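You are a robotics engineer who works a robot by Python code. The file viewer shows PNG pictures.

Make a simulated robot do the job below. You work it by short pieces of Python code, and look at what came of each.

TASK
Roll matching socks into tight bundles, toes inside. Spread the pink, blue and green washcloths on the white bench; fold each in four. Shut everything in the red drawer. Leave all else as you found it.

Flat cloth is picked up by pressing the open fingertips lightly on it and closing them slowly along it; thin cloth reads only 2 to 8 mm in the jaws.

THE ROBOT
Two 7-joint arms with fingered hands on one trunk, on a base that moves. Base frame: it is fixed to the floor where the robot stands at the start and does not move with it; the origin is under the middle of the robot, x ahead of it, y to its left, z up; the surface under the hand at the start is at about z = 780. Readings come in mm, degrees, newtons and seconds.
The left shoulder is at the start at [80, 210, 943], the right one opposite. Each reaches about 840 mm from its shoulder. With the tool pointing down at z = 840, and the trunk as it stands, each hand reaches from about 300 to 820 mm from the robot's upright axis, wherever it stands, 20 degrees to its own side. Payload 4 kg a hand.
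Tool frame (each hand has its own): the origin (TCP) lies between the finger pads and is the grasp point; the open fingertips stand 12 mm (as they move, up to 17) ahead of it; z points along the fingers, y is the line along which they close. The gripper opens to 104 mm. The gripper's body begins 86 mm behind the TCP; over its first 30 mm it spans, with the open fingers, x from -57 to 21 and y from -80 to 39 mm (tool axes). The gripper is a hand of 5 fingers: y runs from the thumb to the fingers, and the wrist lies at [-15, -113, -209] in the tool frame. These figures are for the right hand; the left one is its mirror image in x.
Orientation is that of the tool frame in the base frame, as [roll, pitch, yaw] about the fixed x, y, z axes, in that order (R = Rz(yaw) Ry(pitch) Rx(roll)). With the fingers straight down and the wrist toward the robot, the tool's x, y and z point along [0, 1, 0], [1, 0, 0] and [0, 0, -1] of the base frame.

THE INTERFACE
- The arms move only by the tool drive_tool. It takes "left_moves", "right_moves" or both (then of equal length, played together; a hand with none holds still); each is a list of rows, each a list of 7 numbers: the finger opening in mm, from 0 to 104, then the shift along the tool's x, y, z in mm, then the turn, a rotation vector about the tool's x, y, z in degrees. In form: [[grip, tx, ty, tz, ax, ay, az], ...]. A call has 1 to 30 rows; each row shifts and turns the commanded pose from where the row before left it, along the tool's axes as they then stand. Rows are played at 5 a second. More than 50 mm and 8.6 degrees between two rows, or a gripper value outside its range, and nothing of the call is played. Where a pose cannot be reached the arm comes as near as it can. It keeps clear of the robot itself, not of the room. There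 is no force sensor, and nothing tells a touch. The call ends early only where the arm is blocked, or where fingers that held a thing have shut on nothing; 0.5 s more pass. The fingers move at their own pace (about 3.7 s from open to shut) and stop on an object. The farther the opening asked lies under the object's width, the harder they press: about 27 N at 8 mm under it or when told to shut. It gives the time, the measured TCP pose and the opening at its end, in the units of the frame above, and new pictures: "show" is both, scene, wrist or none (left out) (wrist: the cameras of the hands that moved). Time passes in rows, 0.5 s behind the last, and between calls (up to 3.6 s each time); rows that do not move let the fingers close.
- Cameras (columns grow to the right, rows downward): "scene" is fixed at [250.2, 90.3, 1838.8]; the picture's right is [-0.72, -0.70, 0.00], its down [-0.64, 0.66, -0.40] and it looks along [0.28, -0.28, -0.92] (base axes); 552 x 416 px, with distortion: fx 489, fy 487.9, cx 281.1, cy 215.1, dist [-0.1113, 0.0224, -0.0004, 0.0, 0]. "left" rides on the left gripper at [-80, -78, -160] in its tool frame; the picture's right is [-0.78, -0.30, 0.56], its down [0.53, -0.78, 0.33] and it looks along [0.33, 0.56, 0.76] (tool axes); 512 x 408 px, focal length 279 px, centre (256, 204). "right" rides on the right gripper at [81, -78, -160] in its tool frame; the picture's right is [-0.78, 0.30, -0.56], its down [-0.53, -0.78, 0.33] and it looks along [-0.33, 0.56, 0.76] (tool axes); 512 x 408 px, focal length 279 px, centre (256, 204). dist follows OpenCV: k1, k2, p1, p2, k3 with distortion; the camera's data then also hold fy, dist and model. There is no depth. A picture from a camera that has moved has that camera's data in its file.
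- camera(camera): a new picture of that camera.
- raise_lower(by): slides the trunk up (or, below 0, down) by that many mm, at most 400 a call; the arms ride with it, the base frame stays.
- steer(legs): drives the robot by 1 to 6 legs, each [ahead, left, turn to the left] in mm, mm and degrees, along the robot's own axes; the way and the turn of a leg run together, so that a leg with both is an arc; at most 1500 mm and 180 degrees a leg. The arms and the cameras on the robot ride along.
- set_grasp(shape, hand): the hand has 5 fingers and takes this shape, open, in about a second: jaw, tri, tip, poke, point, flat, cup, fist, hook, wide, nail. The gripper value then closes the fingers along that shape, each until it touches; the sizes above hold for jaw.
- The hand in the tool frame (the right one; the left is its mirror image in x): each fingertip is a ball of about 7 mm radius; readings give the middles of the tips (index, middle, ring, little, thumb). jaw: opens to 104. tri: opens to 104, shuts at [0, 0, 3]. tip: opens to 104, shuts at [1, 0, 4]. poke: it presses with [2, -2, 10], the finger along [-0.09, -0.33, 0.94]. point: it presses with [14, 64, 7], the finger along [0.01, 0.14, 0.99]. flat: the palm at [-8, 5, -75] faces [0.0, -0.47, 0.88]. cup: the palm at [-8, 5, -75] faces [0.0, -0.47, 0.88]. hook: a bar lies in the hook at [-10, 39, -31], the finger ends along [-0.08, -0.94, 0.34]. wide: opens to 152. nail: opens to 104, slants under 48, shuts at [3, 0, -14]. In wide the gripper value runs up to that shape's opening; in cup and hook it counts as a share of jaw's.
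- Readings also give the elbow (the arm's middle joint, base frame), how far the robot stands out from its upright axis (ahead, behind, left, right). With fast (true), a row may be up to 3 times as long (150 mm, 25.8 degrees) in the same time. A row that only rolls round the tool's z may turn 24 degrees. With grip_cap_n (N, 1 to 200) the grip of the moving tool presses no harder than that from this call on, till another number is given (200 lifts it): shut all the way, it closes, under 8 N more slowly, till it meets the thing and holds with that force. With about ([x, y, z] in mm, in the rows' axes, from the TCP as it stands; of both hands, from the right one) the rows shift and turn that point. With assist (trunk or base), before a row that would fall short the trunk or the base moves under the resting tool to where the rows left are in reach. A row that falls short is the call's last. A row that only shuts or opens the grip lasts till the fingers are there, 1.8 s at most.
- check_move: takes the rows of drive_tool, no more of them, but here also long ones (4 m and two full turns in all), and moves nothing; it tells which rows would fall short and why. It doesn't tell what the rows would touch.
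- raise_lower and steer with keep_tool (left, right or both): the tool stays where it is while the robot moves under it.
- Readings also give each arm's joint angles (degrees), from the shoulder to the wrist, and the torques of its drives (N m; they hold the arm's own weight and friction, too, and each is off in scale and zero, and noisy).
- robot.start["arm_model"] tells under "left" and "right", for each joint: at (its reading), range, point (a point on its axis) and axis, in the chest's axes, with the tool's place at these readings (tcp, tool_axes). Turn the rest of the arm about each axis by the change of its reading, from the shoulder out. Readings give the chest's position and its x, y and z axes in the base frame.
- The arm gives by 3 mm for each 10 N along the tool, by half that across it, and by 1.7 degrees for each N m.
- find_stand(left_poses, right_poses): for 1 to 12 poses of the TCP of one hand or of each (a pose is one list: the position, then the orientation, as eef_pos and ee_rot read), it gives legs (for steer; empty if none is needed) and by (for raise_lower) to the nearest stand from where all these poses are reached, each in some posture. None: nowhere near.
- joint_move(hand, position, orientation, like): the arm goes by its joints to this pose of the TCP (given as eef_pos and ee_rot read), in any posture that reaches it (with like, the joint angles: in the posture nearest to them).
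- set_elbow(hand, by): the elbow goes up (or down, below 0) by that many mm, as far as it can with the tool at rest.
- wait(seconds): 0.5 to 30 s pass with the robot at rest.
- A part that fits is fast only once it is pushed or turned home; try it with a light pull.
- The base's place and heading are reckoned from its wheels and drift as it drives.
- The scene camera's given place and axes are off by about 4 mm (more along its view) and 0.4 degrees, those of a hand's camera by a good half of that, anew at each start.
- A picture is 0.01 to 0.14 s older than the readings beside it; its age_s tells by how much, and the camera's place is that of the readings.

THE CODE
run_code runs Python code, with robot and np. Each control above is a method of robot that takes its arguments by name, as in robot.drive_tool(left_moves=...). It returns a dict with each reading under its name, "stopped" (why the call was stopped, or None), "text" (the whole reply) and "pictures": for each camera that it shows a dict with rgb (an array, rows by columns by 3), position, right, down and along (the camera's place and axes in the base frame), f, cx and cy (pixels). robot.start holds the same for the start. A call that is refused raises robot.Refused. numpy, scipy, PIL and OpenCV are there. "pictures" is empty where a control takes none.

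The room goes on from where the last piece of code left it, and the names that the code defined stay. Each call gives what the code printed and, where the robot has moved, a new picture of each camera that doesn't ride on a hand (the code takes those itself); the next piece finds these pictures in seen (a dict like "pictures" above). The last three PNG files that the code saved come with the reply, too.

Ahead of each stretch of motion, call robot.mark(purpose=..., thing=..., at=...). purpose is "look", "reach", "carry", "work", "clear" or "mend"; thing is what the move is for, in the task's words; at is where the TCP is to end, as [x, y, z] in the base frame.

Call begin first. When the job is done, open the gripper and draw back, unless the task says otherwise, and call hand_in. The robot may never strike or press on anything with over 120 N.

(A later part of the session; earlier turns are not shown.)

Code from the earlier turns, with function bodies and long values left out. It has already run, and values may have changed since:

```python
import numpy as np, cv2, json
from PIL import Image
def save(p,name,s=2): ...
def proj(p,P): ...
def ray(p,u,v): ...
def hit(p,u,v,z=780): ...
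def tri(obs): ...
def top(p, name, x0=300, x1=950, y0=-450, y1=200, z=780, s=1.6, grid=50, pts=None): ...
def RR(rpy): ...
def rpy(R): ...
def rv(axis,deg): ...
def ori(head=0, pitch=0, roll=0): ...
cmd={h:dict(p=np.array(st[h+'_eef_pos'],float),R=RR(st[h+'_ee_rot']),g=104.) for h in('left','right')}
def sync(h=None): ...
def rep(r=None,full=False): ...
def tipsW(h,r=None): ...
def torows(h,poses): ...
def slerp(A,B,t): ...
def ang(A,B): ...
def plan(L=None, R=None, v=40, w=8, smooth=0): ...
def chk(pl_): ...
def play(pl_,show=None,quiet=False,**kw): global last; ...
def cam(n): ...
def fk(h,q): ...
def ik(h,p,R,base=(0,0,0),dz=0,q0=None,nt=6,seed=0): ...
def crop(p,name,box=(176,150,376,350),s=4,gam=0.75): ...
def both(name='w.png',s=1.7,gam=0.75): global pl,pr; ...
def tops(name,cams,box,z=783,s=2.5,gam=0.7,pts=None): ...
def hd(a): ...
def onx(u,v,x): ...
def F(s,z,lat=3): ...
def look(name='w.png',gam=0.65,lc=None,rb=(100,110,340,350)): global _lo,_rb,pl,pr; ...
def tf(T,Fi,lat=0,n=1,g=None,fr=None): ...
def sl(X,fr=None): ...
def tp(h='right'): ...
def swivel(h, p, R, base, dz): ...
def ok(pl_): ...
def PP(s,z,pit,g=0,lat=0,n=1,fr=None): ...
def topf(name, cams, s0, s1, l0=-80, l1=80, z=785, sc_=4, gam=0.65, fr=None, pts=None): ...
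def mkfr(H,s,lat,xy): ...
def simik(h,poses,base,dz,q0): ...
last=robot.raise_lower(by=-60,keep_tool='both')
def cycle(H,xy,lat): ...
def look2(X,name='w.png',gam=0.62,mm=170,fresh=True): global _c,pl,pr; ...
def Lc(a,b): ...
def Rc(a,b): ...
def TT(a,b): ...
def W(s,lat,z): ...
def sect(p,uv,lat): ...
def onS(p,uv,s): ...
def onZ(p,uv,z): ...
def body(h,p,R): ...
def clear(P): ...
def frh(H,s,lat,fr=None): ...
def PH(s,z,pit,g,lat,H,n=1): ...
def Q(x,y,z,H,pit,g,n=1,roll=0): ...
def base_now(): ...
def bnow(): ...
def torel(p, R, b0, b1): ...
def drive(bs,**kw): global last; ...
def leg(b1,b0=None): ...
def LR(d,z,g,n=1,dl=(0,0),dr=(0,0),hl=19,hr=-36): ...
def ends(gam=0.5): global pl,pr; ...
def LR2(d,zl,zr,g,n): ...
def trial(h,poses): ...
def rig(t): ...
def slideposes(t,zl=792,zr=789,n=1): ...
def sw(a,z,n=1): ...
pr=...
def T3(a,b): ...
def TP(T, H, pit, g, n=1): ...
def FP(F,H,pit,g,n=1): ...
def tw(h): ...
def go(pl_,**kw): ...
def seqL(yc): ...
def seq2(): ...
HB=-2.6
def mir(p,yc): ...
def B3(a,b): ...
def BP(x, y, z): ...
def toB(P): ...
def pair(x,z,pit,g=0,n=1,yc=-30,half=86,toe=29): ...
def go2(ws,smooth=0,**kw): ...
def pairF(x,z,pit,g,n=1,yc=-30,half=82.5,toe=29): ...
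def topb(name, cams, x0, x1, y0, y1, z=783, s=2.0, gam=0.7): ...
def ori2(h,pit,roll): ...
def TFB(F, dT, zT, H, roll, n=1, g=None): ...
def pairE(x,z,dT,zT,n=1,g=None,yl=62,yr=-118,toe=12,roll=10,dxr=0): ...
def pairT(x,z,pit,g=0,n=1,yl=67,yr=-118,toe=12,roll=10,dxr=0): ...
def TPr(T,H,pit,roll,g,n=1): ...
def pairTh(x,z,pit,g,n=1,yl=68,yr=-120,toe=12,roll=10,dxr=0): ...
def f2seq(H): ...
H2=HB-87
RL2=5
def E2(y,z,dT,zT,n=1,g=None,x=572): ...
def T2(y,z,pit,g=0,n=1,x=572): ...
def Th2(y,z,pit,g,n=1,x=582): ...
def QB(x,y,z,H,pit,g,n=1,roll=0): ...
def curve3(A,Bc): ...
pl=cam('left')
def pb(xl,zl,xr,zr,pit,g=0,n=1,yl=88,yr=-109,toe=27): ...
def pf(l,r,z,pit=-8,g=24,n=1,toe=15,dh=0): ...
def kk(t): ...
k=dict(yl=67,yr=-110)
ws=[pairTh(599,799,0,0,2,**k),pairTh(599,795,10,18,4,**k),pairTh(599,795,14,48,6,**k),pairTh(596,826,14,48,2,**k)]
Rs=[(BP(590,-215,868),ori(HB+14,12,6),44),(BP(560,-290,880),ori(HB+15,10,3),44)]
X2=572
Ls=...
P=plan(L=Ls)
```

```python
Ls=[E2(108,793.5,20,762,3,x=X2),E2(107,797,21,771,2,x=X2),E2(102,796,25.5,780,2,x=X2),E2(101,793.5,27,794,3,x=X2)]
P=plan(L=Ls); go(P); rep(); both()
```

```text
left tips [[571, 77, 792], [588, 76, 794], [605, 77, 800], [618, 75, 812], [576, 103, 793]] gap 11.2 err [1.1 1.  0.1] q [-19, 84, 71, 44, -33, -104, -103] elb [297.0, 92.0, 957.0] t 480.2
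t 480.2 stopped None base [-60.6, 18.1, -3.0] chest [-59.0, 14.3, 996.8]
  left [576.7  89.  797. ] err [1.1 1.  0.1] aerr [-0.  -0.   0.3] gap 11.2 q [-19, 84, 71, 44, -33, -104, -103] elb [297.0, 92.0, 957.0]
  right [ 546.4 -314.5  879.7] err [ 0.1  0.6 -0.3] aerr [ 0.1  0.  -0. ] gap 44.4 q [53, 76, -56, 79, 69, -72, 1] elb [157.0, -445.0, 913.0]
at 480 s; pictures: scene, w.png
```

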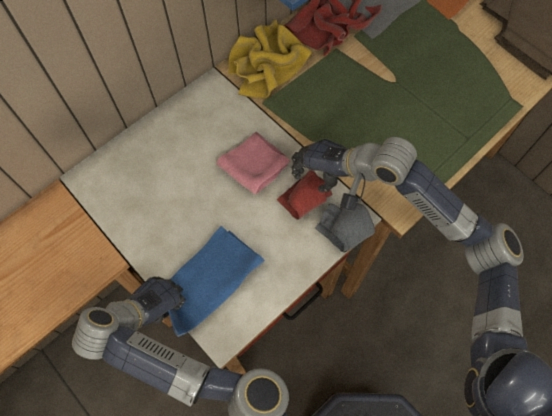

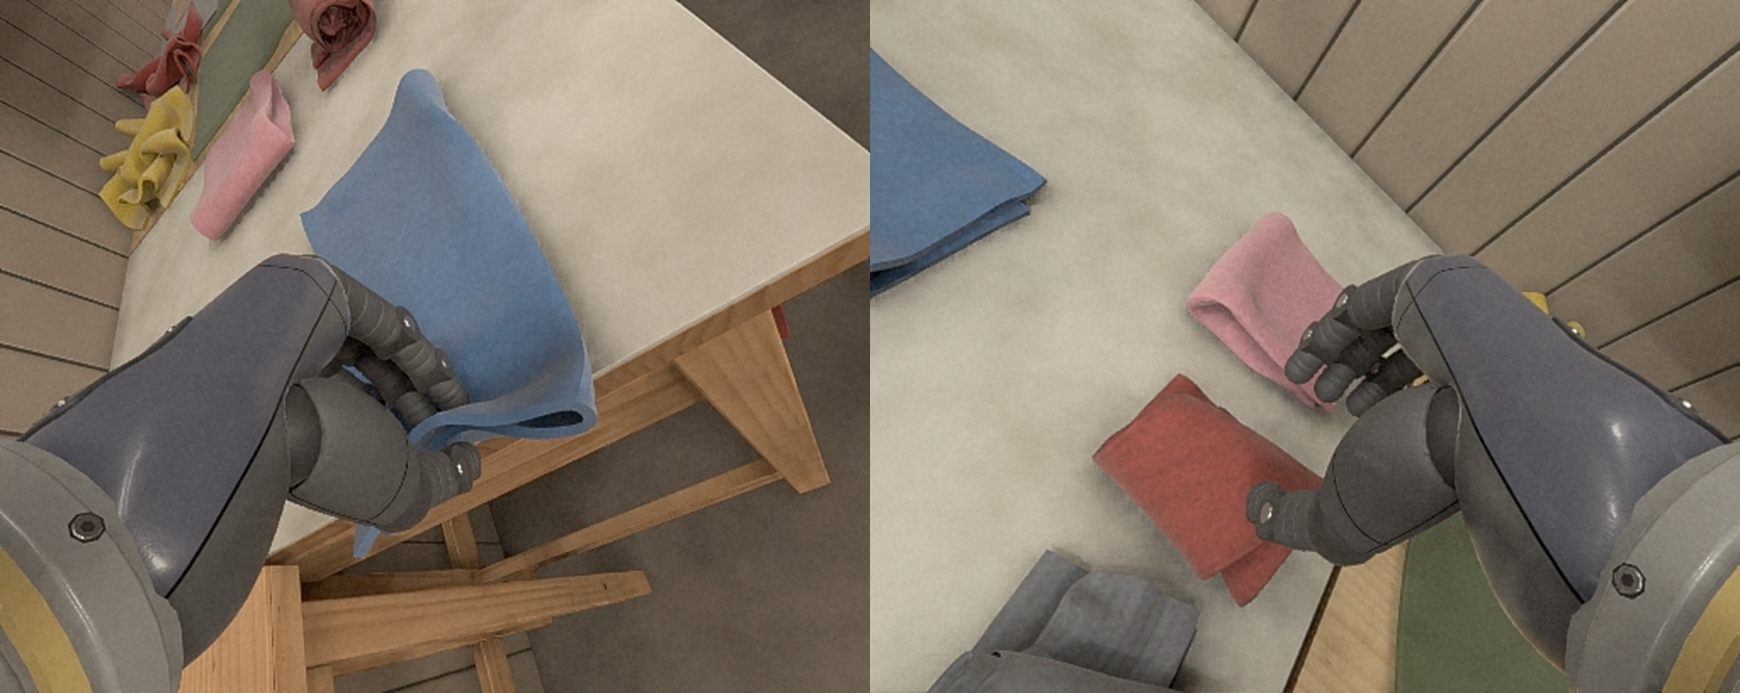

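```python
go(plan(L=[E2(101,793.5,22,797,2,x=X2),E2(101,793.5,18,797,2,g=0,x=X2),(None,None,0,1)]))
print(toB(cmd['left']['p']),last['left_finger_gap'])
robot.mark(purpose='work',thing='blue washcloth',at=BP(574,-78,818).tolist())
Ls=[T2(105,815,-5,n=2,x=572),T2(85,848,-7,n=2,x=572),T2(47,876,-9,n=2,x=573),T2(2,882,-11,n=2,x=574),T2(-40,860,-12,n=2,x=575),T2(-66,833,-12,n=2,x=575),T2(-76,819,-10,n=2,x=575)]
P=plan(L=Ls,smooth=1); print(clear(P)); go(P); rep(); both()
topb('t.png',[pl,pr,cam('scene')],430,720,-200,130,z=790,s=1.6)
```

```text
left tips [[573, 75, 795], [588, 75, 795], [604, 78, 801], [618, 75, 813], [577, 93, 798]] gap 5.9 err [1.  1.  0.4] q [-22, 84, 66, 43, -37, -102, -99] elb [291.0, 80.0, 957.0] t 481.6
[571.2 109.1 798.3] 5.9
[306, 301, 290, 275, 256, 235, 212, 189, 168, 151, 138, 130, 127, 125]
   left tips [[567, -110, 813], [584, -110, 814], [600, -107, 820], [614, -110, 833], [572, -93, 819]] gap 4.6 err [ 1.   0.5 -0.1] q [-27, 92, 62, 12, -38, -84, -72] elb [280.0, 57.0, 998.0] t 485.5
t 485.5 stopped None base [-60.6, 18.1, -3.0] chest [-58.6, 14.0, 996.3]
  left [ 572.  -101.5  818.9] err [ 1.   0.5 -0.1] aerr [-0.   0.1  0.2] gap 4.6 q [-27, 92, 62, 12, -38, -84, -72] elb [280.0, 57.0, 998.0]
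  right [ 546.6 -314.6  879.6] err [ 0.3  0.5 -0.4] aerr [ 0.1  0.  -0. ] gap 44.4 q [53, 76, -56, 79, 69, -72, 1] elb [157.0, -446.0, 914.0]
at 486 s; pictures: scene, w.png, t.png
```

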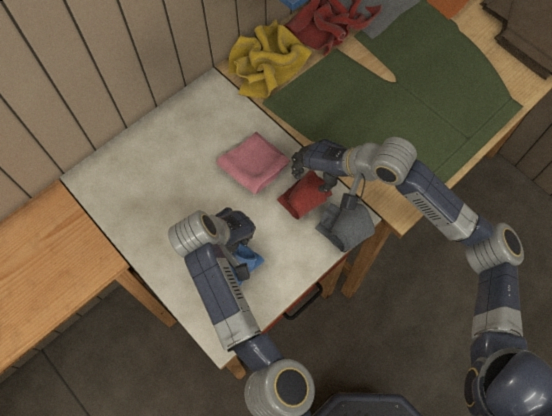

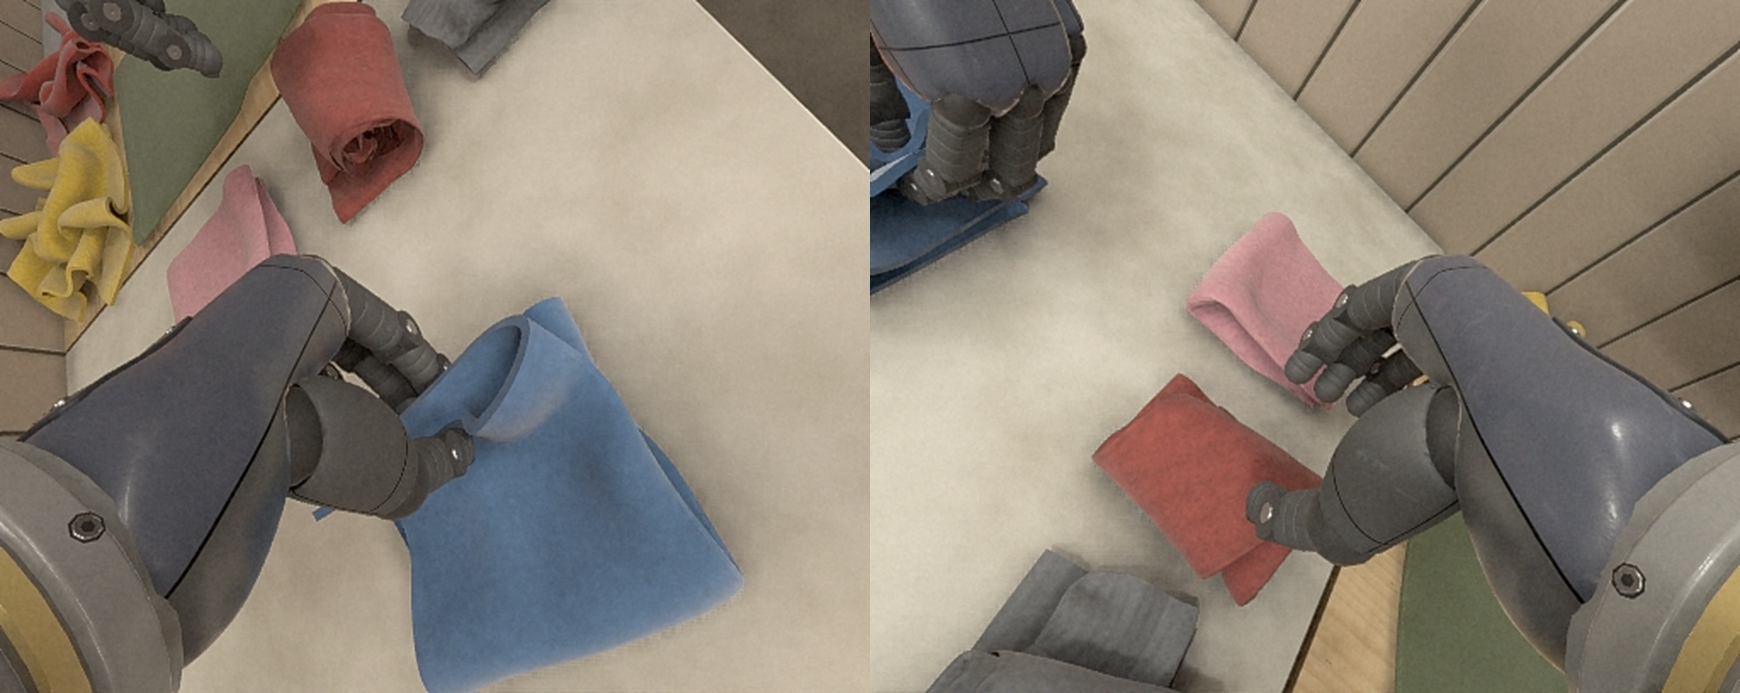

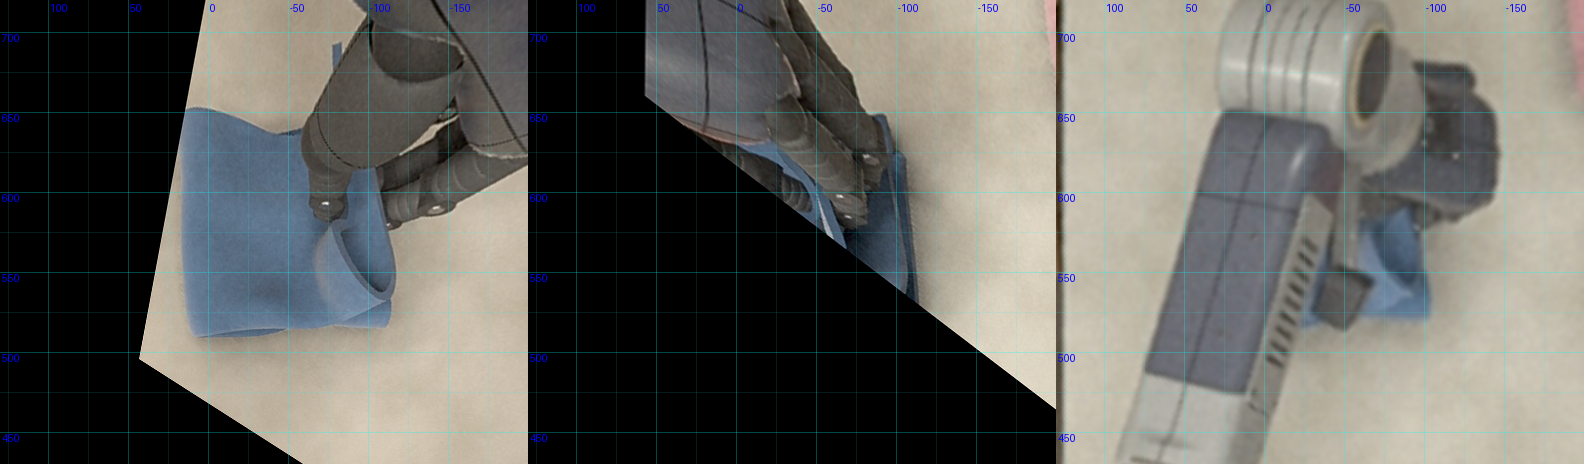

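```python
robot.mark(purpose='clear',thing='blue washcloth',at=BP(577,-95,845).tolist())
Ls=[Th2(-69,807,2,0,2,x=577),Th2(-70,802,12,22,4,x=577),Th2(-70,802,15,46,5,x=577),Th2(-66,838,14,46,2,x=577)]
P=plan(L=Ls); print(clear(P)); go(P); rep(); both()
topb('t.png',[pl,pr,cam('scene')],430,720,-200,130,z=795,s=1.6)
```

```text
[129, 133, 132, 131, 131, 130, 128, 126, 124, 122, 120, 116, 114]
   left tips [[570, -151, 851], [586, -150, 852], [603, -149, 858], [616, -147, 870], [574, -91, 837]] gap 45.8 err [ 1.1  1.  -0.1] q [-30, 89, 75, 30, -26, -87, -85] elb [269.0, 42.0, 986.0] t 489.2
t 489.2 stopped None base [-60.6, 18.1, -3.0] chest [-58.6, 14.0, 995.6]
  left [ 574.5 -120.   848. ] err [ 1.1  1.  -0.1] aerr [0.2 0.1 0. ] gap 45.8 q [-30, 89, 75, 30, -26, -87, -85] elb [269.0, 42.0, 986.0]
  right [ 546.6 -314.6  879.6] err [ 0.3  0.5 -0.4] aerr [ 0.1  0.  -0. ] gap 44.4 q [53, 76, -56, 79, 69, -72, 1] elb [157.0, -446.0, 913.0]
at 489 s; pictures: scene, w.png, t.png
```

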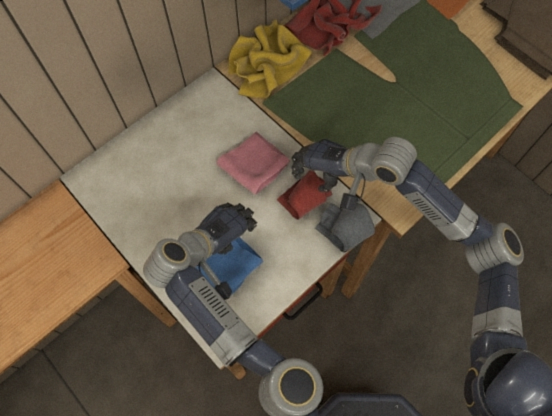

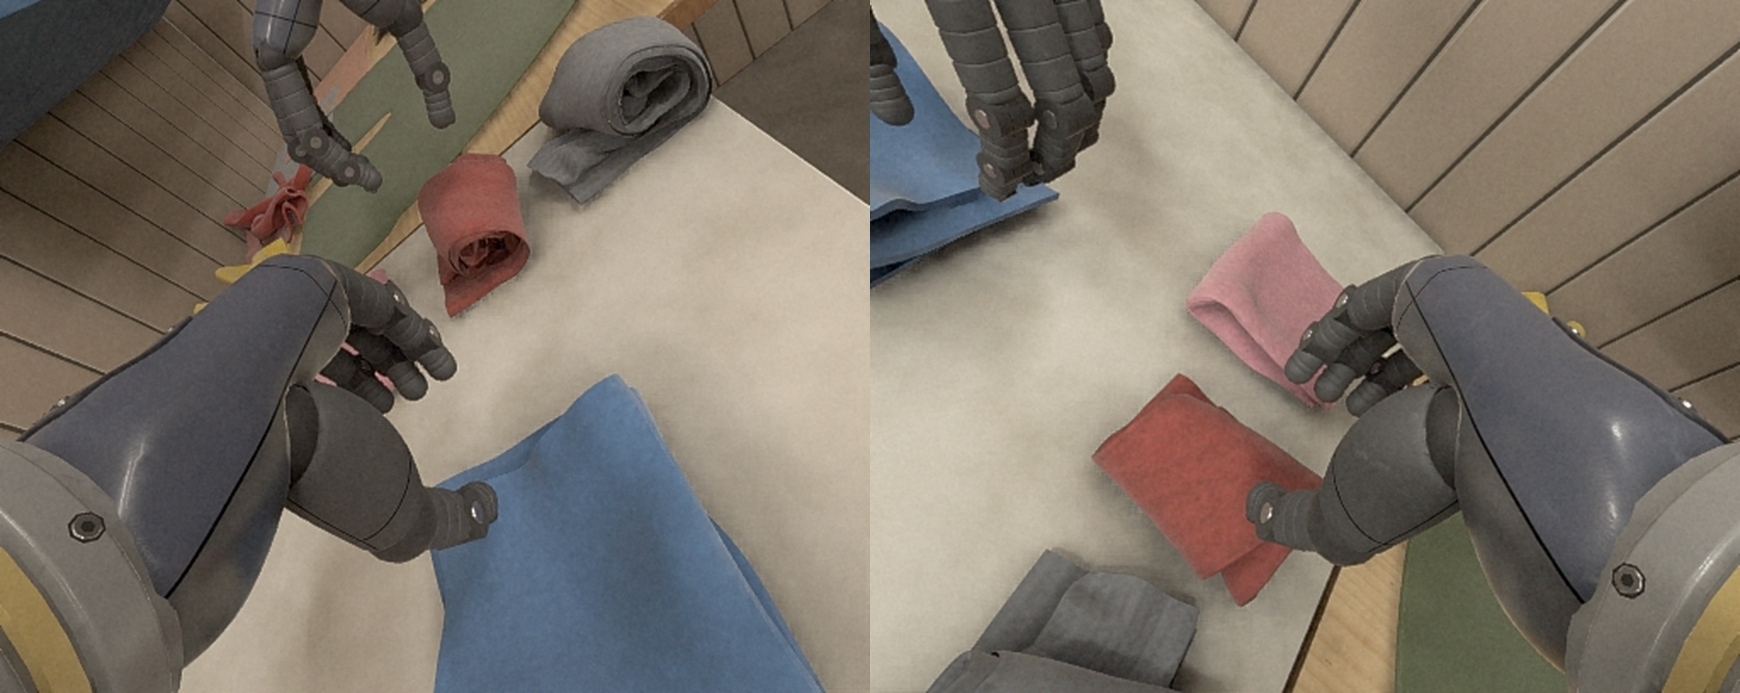

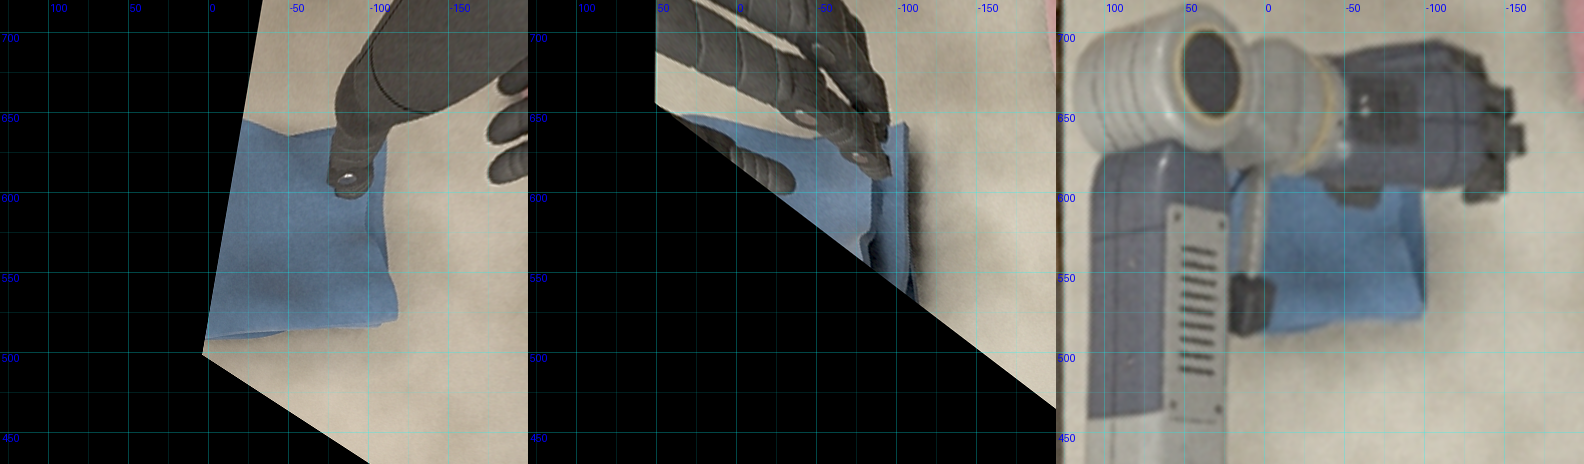

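```python
a=crop(pl,None,(230,200,430,408),4.2,0.6); b=crop(pr,None,(0,50,130,185),6.47,0.5)
im=Image.new('RGB',(a.width+b.width,a.height)); im.paste(a,(0,0)); im.paste(b,(a.width,0)); im.save('z.png')
```

```text
at 489 s; pictures: z.png
```

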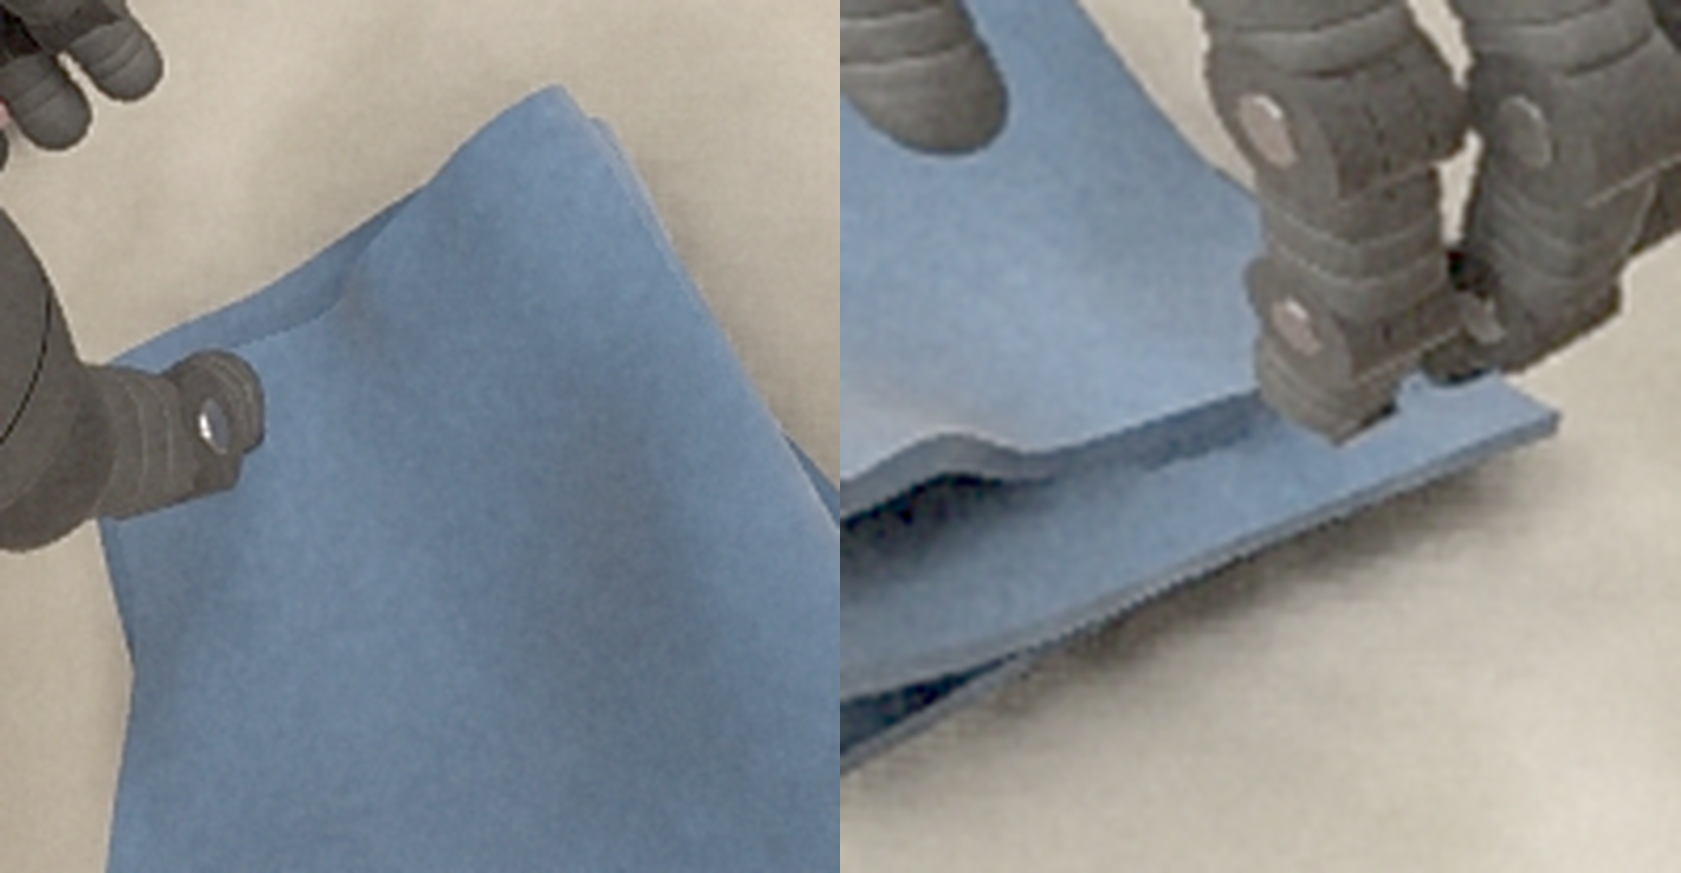

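```python
BG=(100,500,-2.6)
b0=bnow()
Lp=torel([770,610,900],ori(-29,8),b0,BG); print(Lp[0])
robot.mark(purpose='reach',thing='blue washcloth',at=BP(570,-50,835).tolist())
Ls=[(BP(580,-10,880),ori(HB-65,12,3),44),(BP(595,90,895),ori(HB-40,10,0),40),(Lp[0],Lp[1],37)]
Rs=[(BP(560,-260,882),ori(HB+14,9,2),38),(BP(562,-160,872),ori(HB+12,7,1),30),(BP(568,-52,838),ori(HB+10,4,0),26)]
P=plan(L=Ls,R=Rs,smooth=1); print(clear(P)); assert min(clear(P))>8
go(P); rep(); both()
topb('t.png',[pl,pr,cam('scene')],430,720,-200,130,z=798,s=1.6)
```

```text
[610.2 123.4 900. ]
[133, 152, 168, 175, 178, 167, 148, 124, 98, 76]
   left tips [[630, 107, 899], [638, 121, 899], [646, 136, 903], [655, 148, 916], [587, 137, 893]] gap 36.6 err [ 0.2  1.5 -0.7] q [-32, 91, 70, 69, -44, -85, -58] elb [265.0, 36.0, 995.0] t 491.8
   right tips [[585, -69, 835], [587, -84, 835], [589, -101, 838], [593, -116, 852], [546, -80, 833]] gap 26.2 err [ 0.5  1.  -0.7] q [21, 81, -69, 78, 49, -77, 41] elb [270.0, -336.0, 942.0] t 491.8
t 491.8 stopped None base [-60.6, 18.1, -3.0] chest [-58.4, 14.7, 996.0]
  left [610.4 124.9 899.3] err [ 0.2  1.5 -0.7] aerr [0. 0. 0.] gap 36.6 q [-32, 91, 70, 69, -44, -85, -58] elb [265.0, 36.0, 995.0]
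  right [565.6 -76.7 837.3] err [ 0.5  1.  -0.7] aerr [-0.2 -0.1 -0.2] gap 26.2 q [21, 81, -69, 78, 49, -77, 41] elb [270.0, -336.0, 942.0]
at 492 s; pictures: scene, w.png, t.png
```

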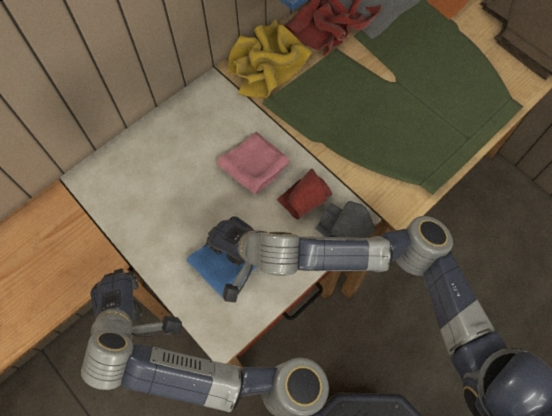

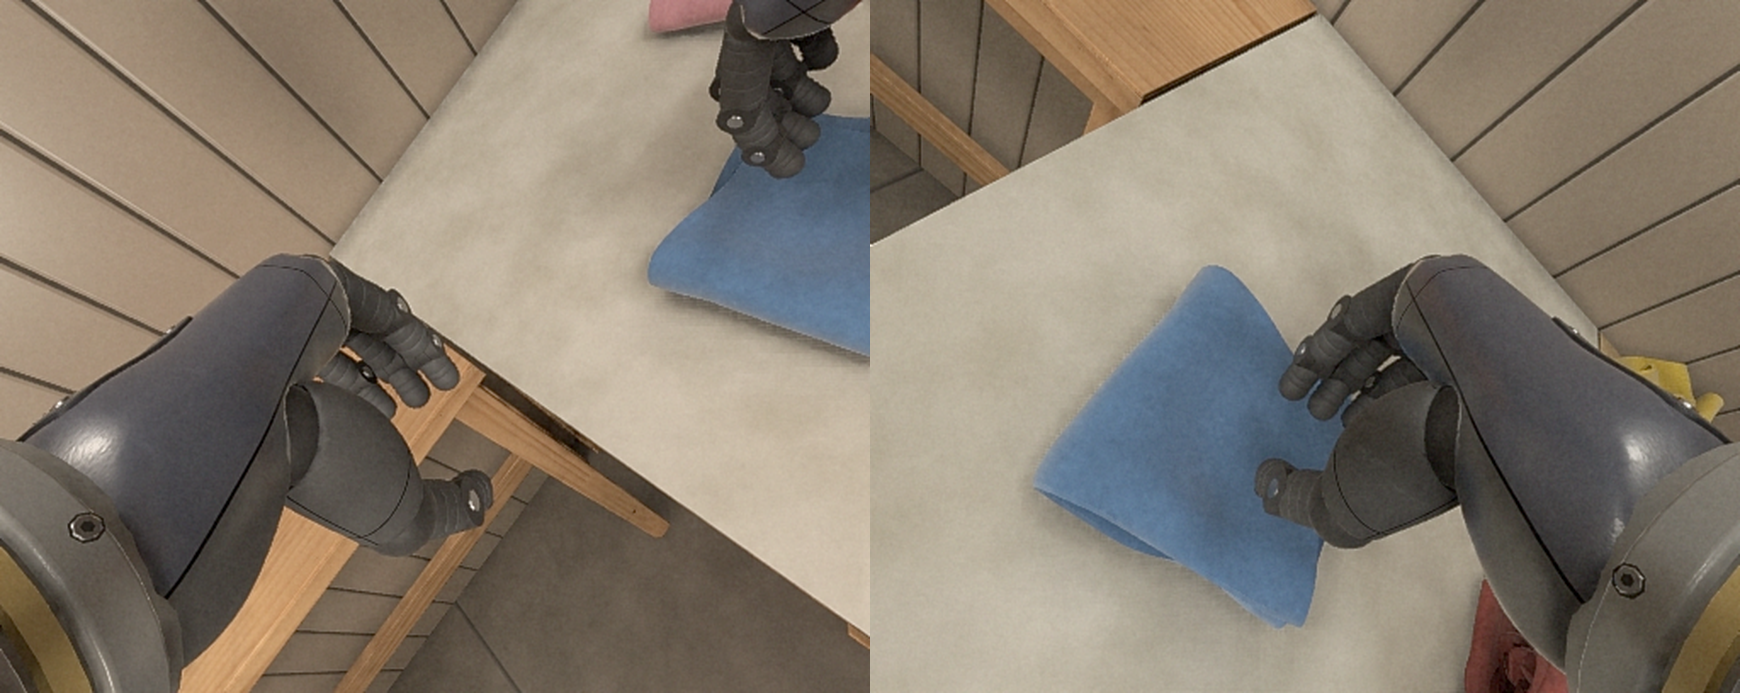

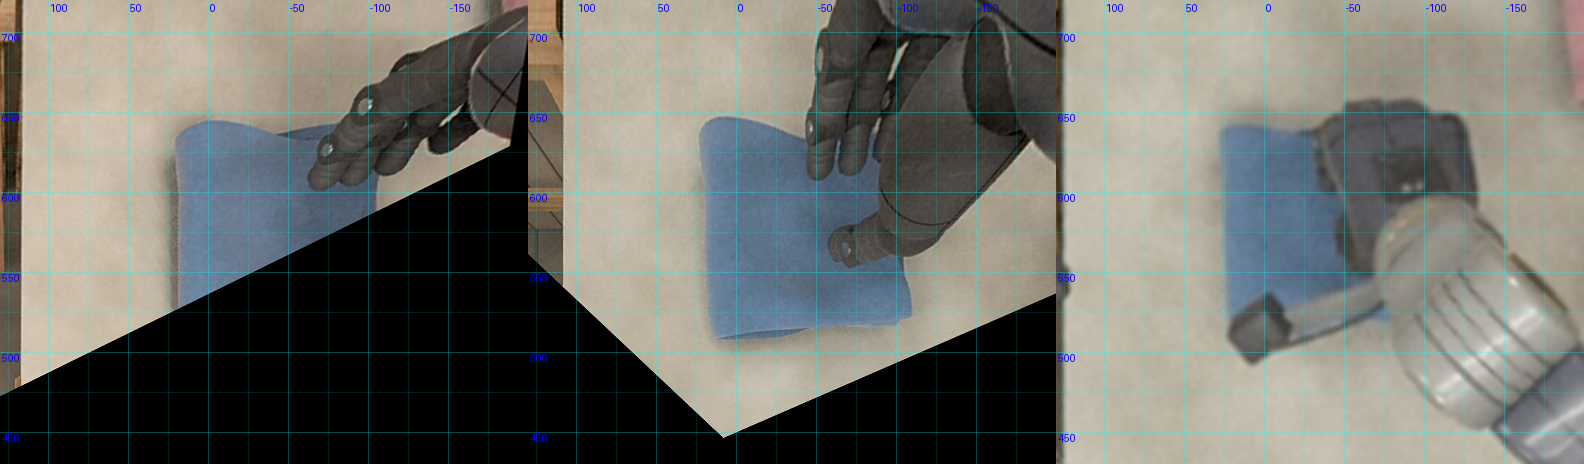

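```python
robot.mark(purpose='carry',thing='blue washcloth',at=BP(757,-62,802).tolist())
Rs=[QB(568,-47,812,HB+10,3,26,2),QB(568,-47,802,HB+10,3,26,2),QB(757,-62,802.5,HB+10,5,26,9)]
P=plan(R=Rs); print(clear(P)); go(P); rep(); both()
topb('t.png',[pl,pr,cam('scene')],560,900,-340,130,z=798,s=1.2)
```

```text
[80, 84, 87, 91, 92, 97, 104, 102, 97, 92, 89, 89, 91]
right hand would fall short: row 13 (row 13: joint 4 at its end (1 is at the shoulder); short by 23.0 mm and 0.0 degrees; no clear posture reaches the last pose from here; it does with the base 100.0 mm ahead and 0.0 to the left; it does with the tool turned by [4.0, -30.0, 0.0] degrees about the base axes; with assist the robot looks for a place from which the rows are in reach)
right fingertips at the last pose, as now bent (base frame): [[774.0, -87.0, 800.0], [776.0, -104.0, 800.0], [778.0, -120.0, 804.0], [781.0, -135.0, 816.0], [734.0, -99.0, 797.0]]
Traceback (most recent call last):
  File "code188", line 3, in <module>
    P=plan(R=Rs); print(clear(P)); go(P); rep(); both()
                                   ~~^^^
  File "code135", line 8, in go
    if not ok(pl_): raise RuntimeError('not in reach')
                    ^^^^^^^^^^^^^^^^^^^^^^^^^^^^^^^^^^
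RuntimeError: not in reach
at 492 s; pictures: scene
```

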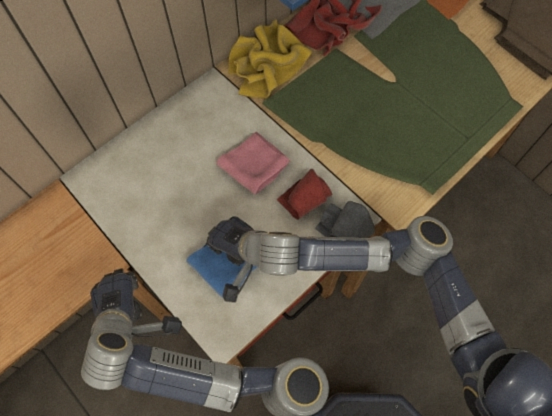

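```python
Rs=[QB(559,-47,812,HB+10,3,20,2),QB(558,-47,802,HB+10,4,20,2),QB(680,-57,802,HB+10,5,20,6),QB(743,-62,802.5,HB+10,10,20,3)]
P=plan(R=Rs); print(clear(P)); go(P); rep(); both()
topb('t.png',[pl,pr,cam('scene')],560,900,-340,130,z=798,s=1.2)
```

```text
[80, 85, 89, 93, 93, 96, 101, 108, 102, 97, 94, 92, 93]
   right tips [[756, -86, 802], [757, -102, 803], [753, -119, 806], [756, -135, 819], [727, -94, 800]] gap 16.6 err [1.  2.1 2. ] q [-3, 86, -61, 15, 55, -47, 8] elb [307.0, -215.0, 966.0] t 494.9
t 494.9 stopped None base [-60.6, 18.1, -3.0] chest [-58.9, 15.6, 996.7]
  left [610.1 125.6 899.6] err [-0.1  2.2 -0.4] aerr [-0.  -0.1 -0.1] gap 36.6 q [-32, 91, 70, 69, -44, -85, -58] elb [265.0, 36.0, 995.0]
  right [740.4 -93.5 804.5] err [1.  2.1 2. ] aerr [0.1 0.2 0. ] gap 16.6 q [-3, 86, -61, 15, 55, -47, 8] elb [307.0, -215.0, 966.0]
at 495 s; pictures: scene, w.png, t.png
```

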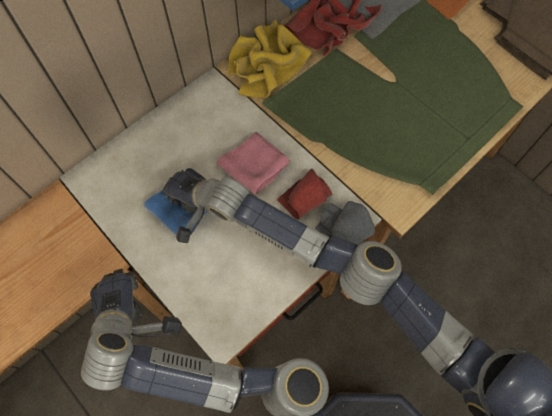

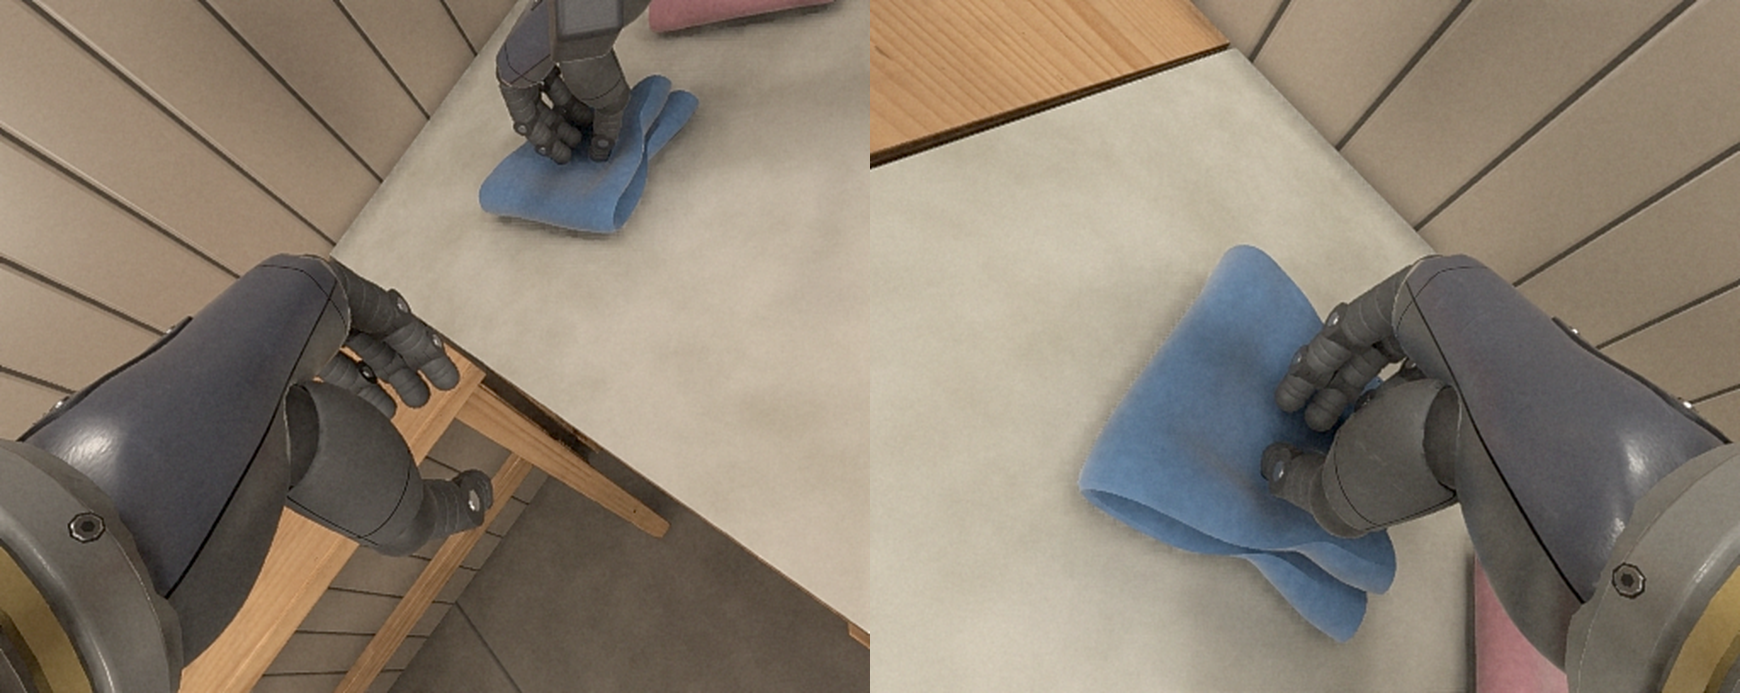

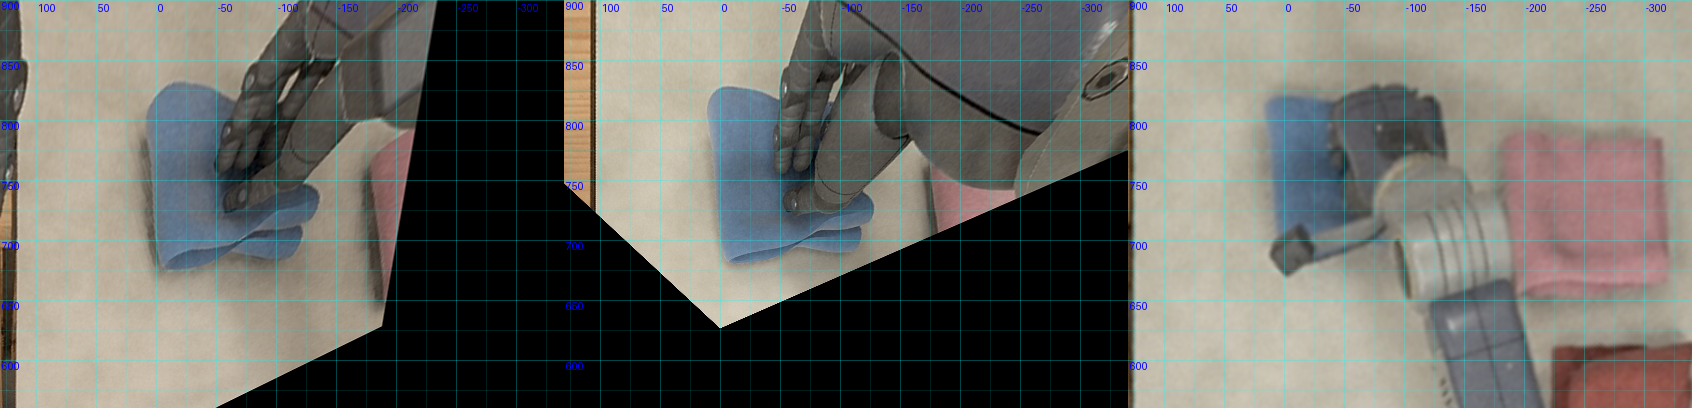

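```python
b0=bnow()
Rp=torel([770,420,900],ori(25,8),b0,BG); print(Rp[0])
robot.mark(purpose='reach',thing='green washcloth',at=[770,420,900])
P=plan(R=[QB(738,-62,835,HB+11,10,22,2),(Rp[0],Rp[1],37)],smooth=1); print(clear(P)); go(P)
r=drive([BG]); rep(); both()
tops('t.png',[pl,pr],(730,1040,340,700),z=785,s=2.2)
```

```text
[608.8 -66.6 900. ]
[95, 98, 107, 105, 92, 88]
   right tips [[630, -50, 899], [636, -65, 898], [644, -81, 903], [650, -94, 915], [586, -76, 892]] gap 35.4 err [ 0.4  0.6 -1. ] q [18, 86, -61, 64, 62, -70, 13] elb [281.0, -321.0, 966.0] t 496.5
[[137. 489.   0.]] None [88.2, 497.6, -2.1] 499.8
t 499.8 stopped None base [88.2, 497.6, -2.1] chest [92.9, 496.3, 995.4]
  left [760.7 611.5 899.3] err [0. 0. 0.] aerr [0. 0. 0.] gap 36.5 q [-32, 91, 70, 69, -44, -85, -58] elb [415.0, 519.0, 995.0]
  right [761.4 421.1 898.9] err [0. 0. 0.] aerr [0. 0. 0.] gap 35.4 q [18, 86, -61, 64, 62, -70, 13] elb [435.0, 164.0, 967.0]
at 500 s; pictures: scene, w.png, t.png
```

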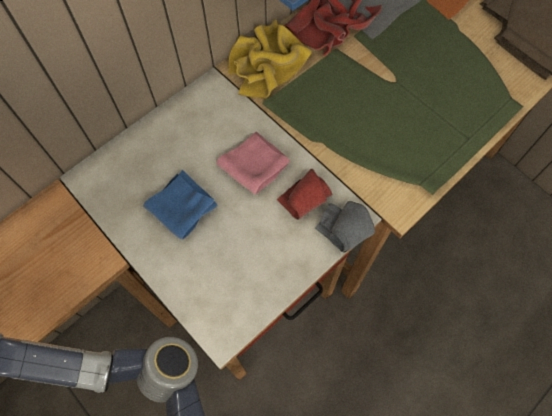

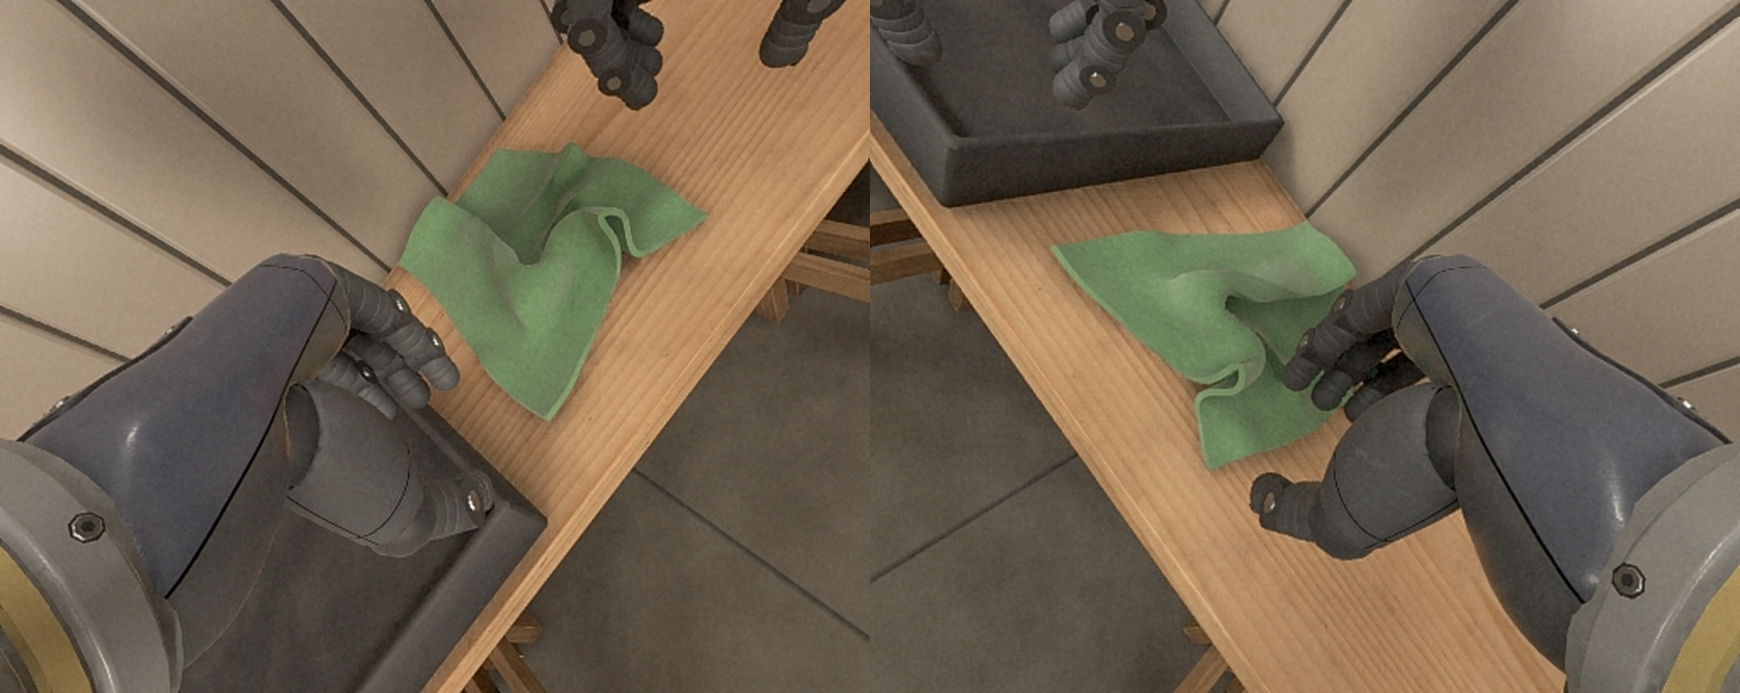

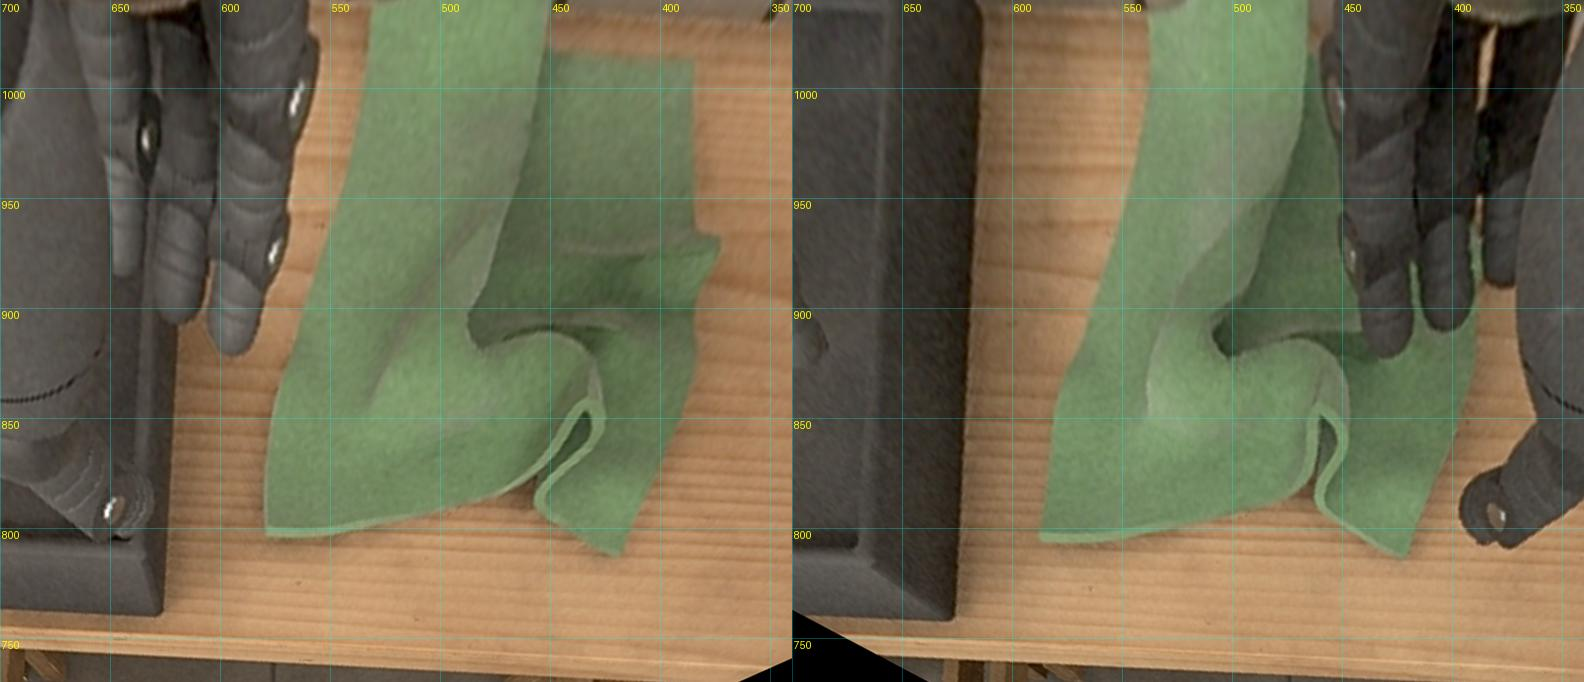

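```python
print('NL',B3((549,421),(1052,249)))
print('NR',B3((707,215),(1210,469)))
print('pleat top',B3((613,209),(1245,364)))
print('tray corner bottom/top',B3((546,528),(948,207)),B3((546,516),(950,141)))
print('far left',B3((400,265),(1305,222)))
look2([810,500,790],mm=260,fresh=False)
```

```text
NL (array([788., 579., 798.]), 0.9)
NR (array([784., 423., 792.]), 0.3)
pleat top (array([810., 459., 839.]), 2.0)
tray corner bottom/top (array([763., 631., 778.]), 0.1) (array([743., 616., 846.]), 10.8)
far left (array([1013.,  533.,  798.]), 0.6)
at 500 s; pictures: w.png
```

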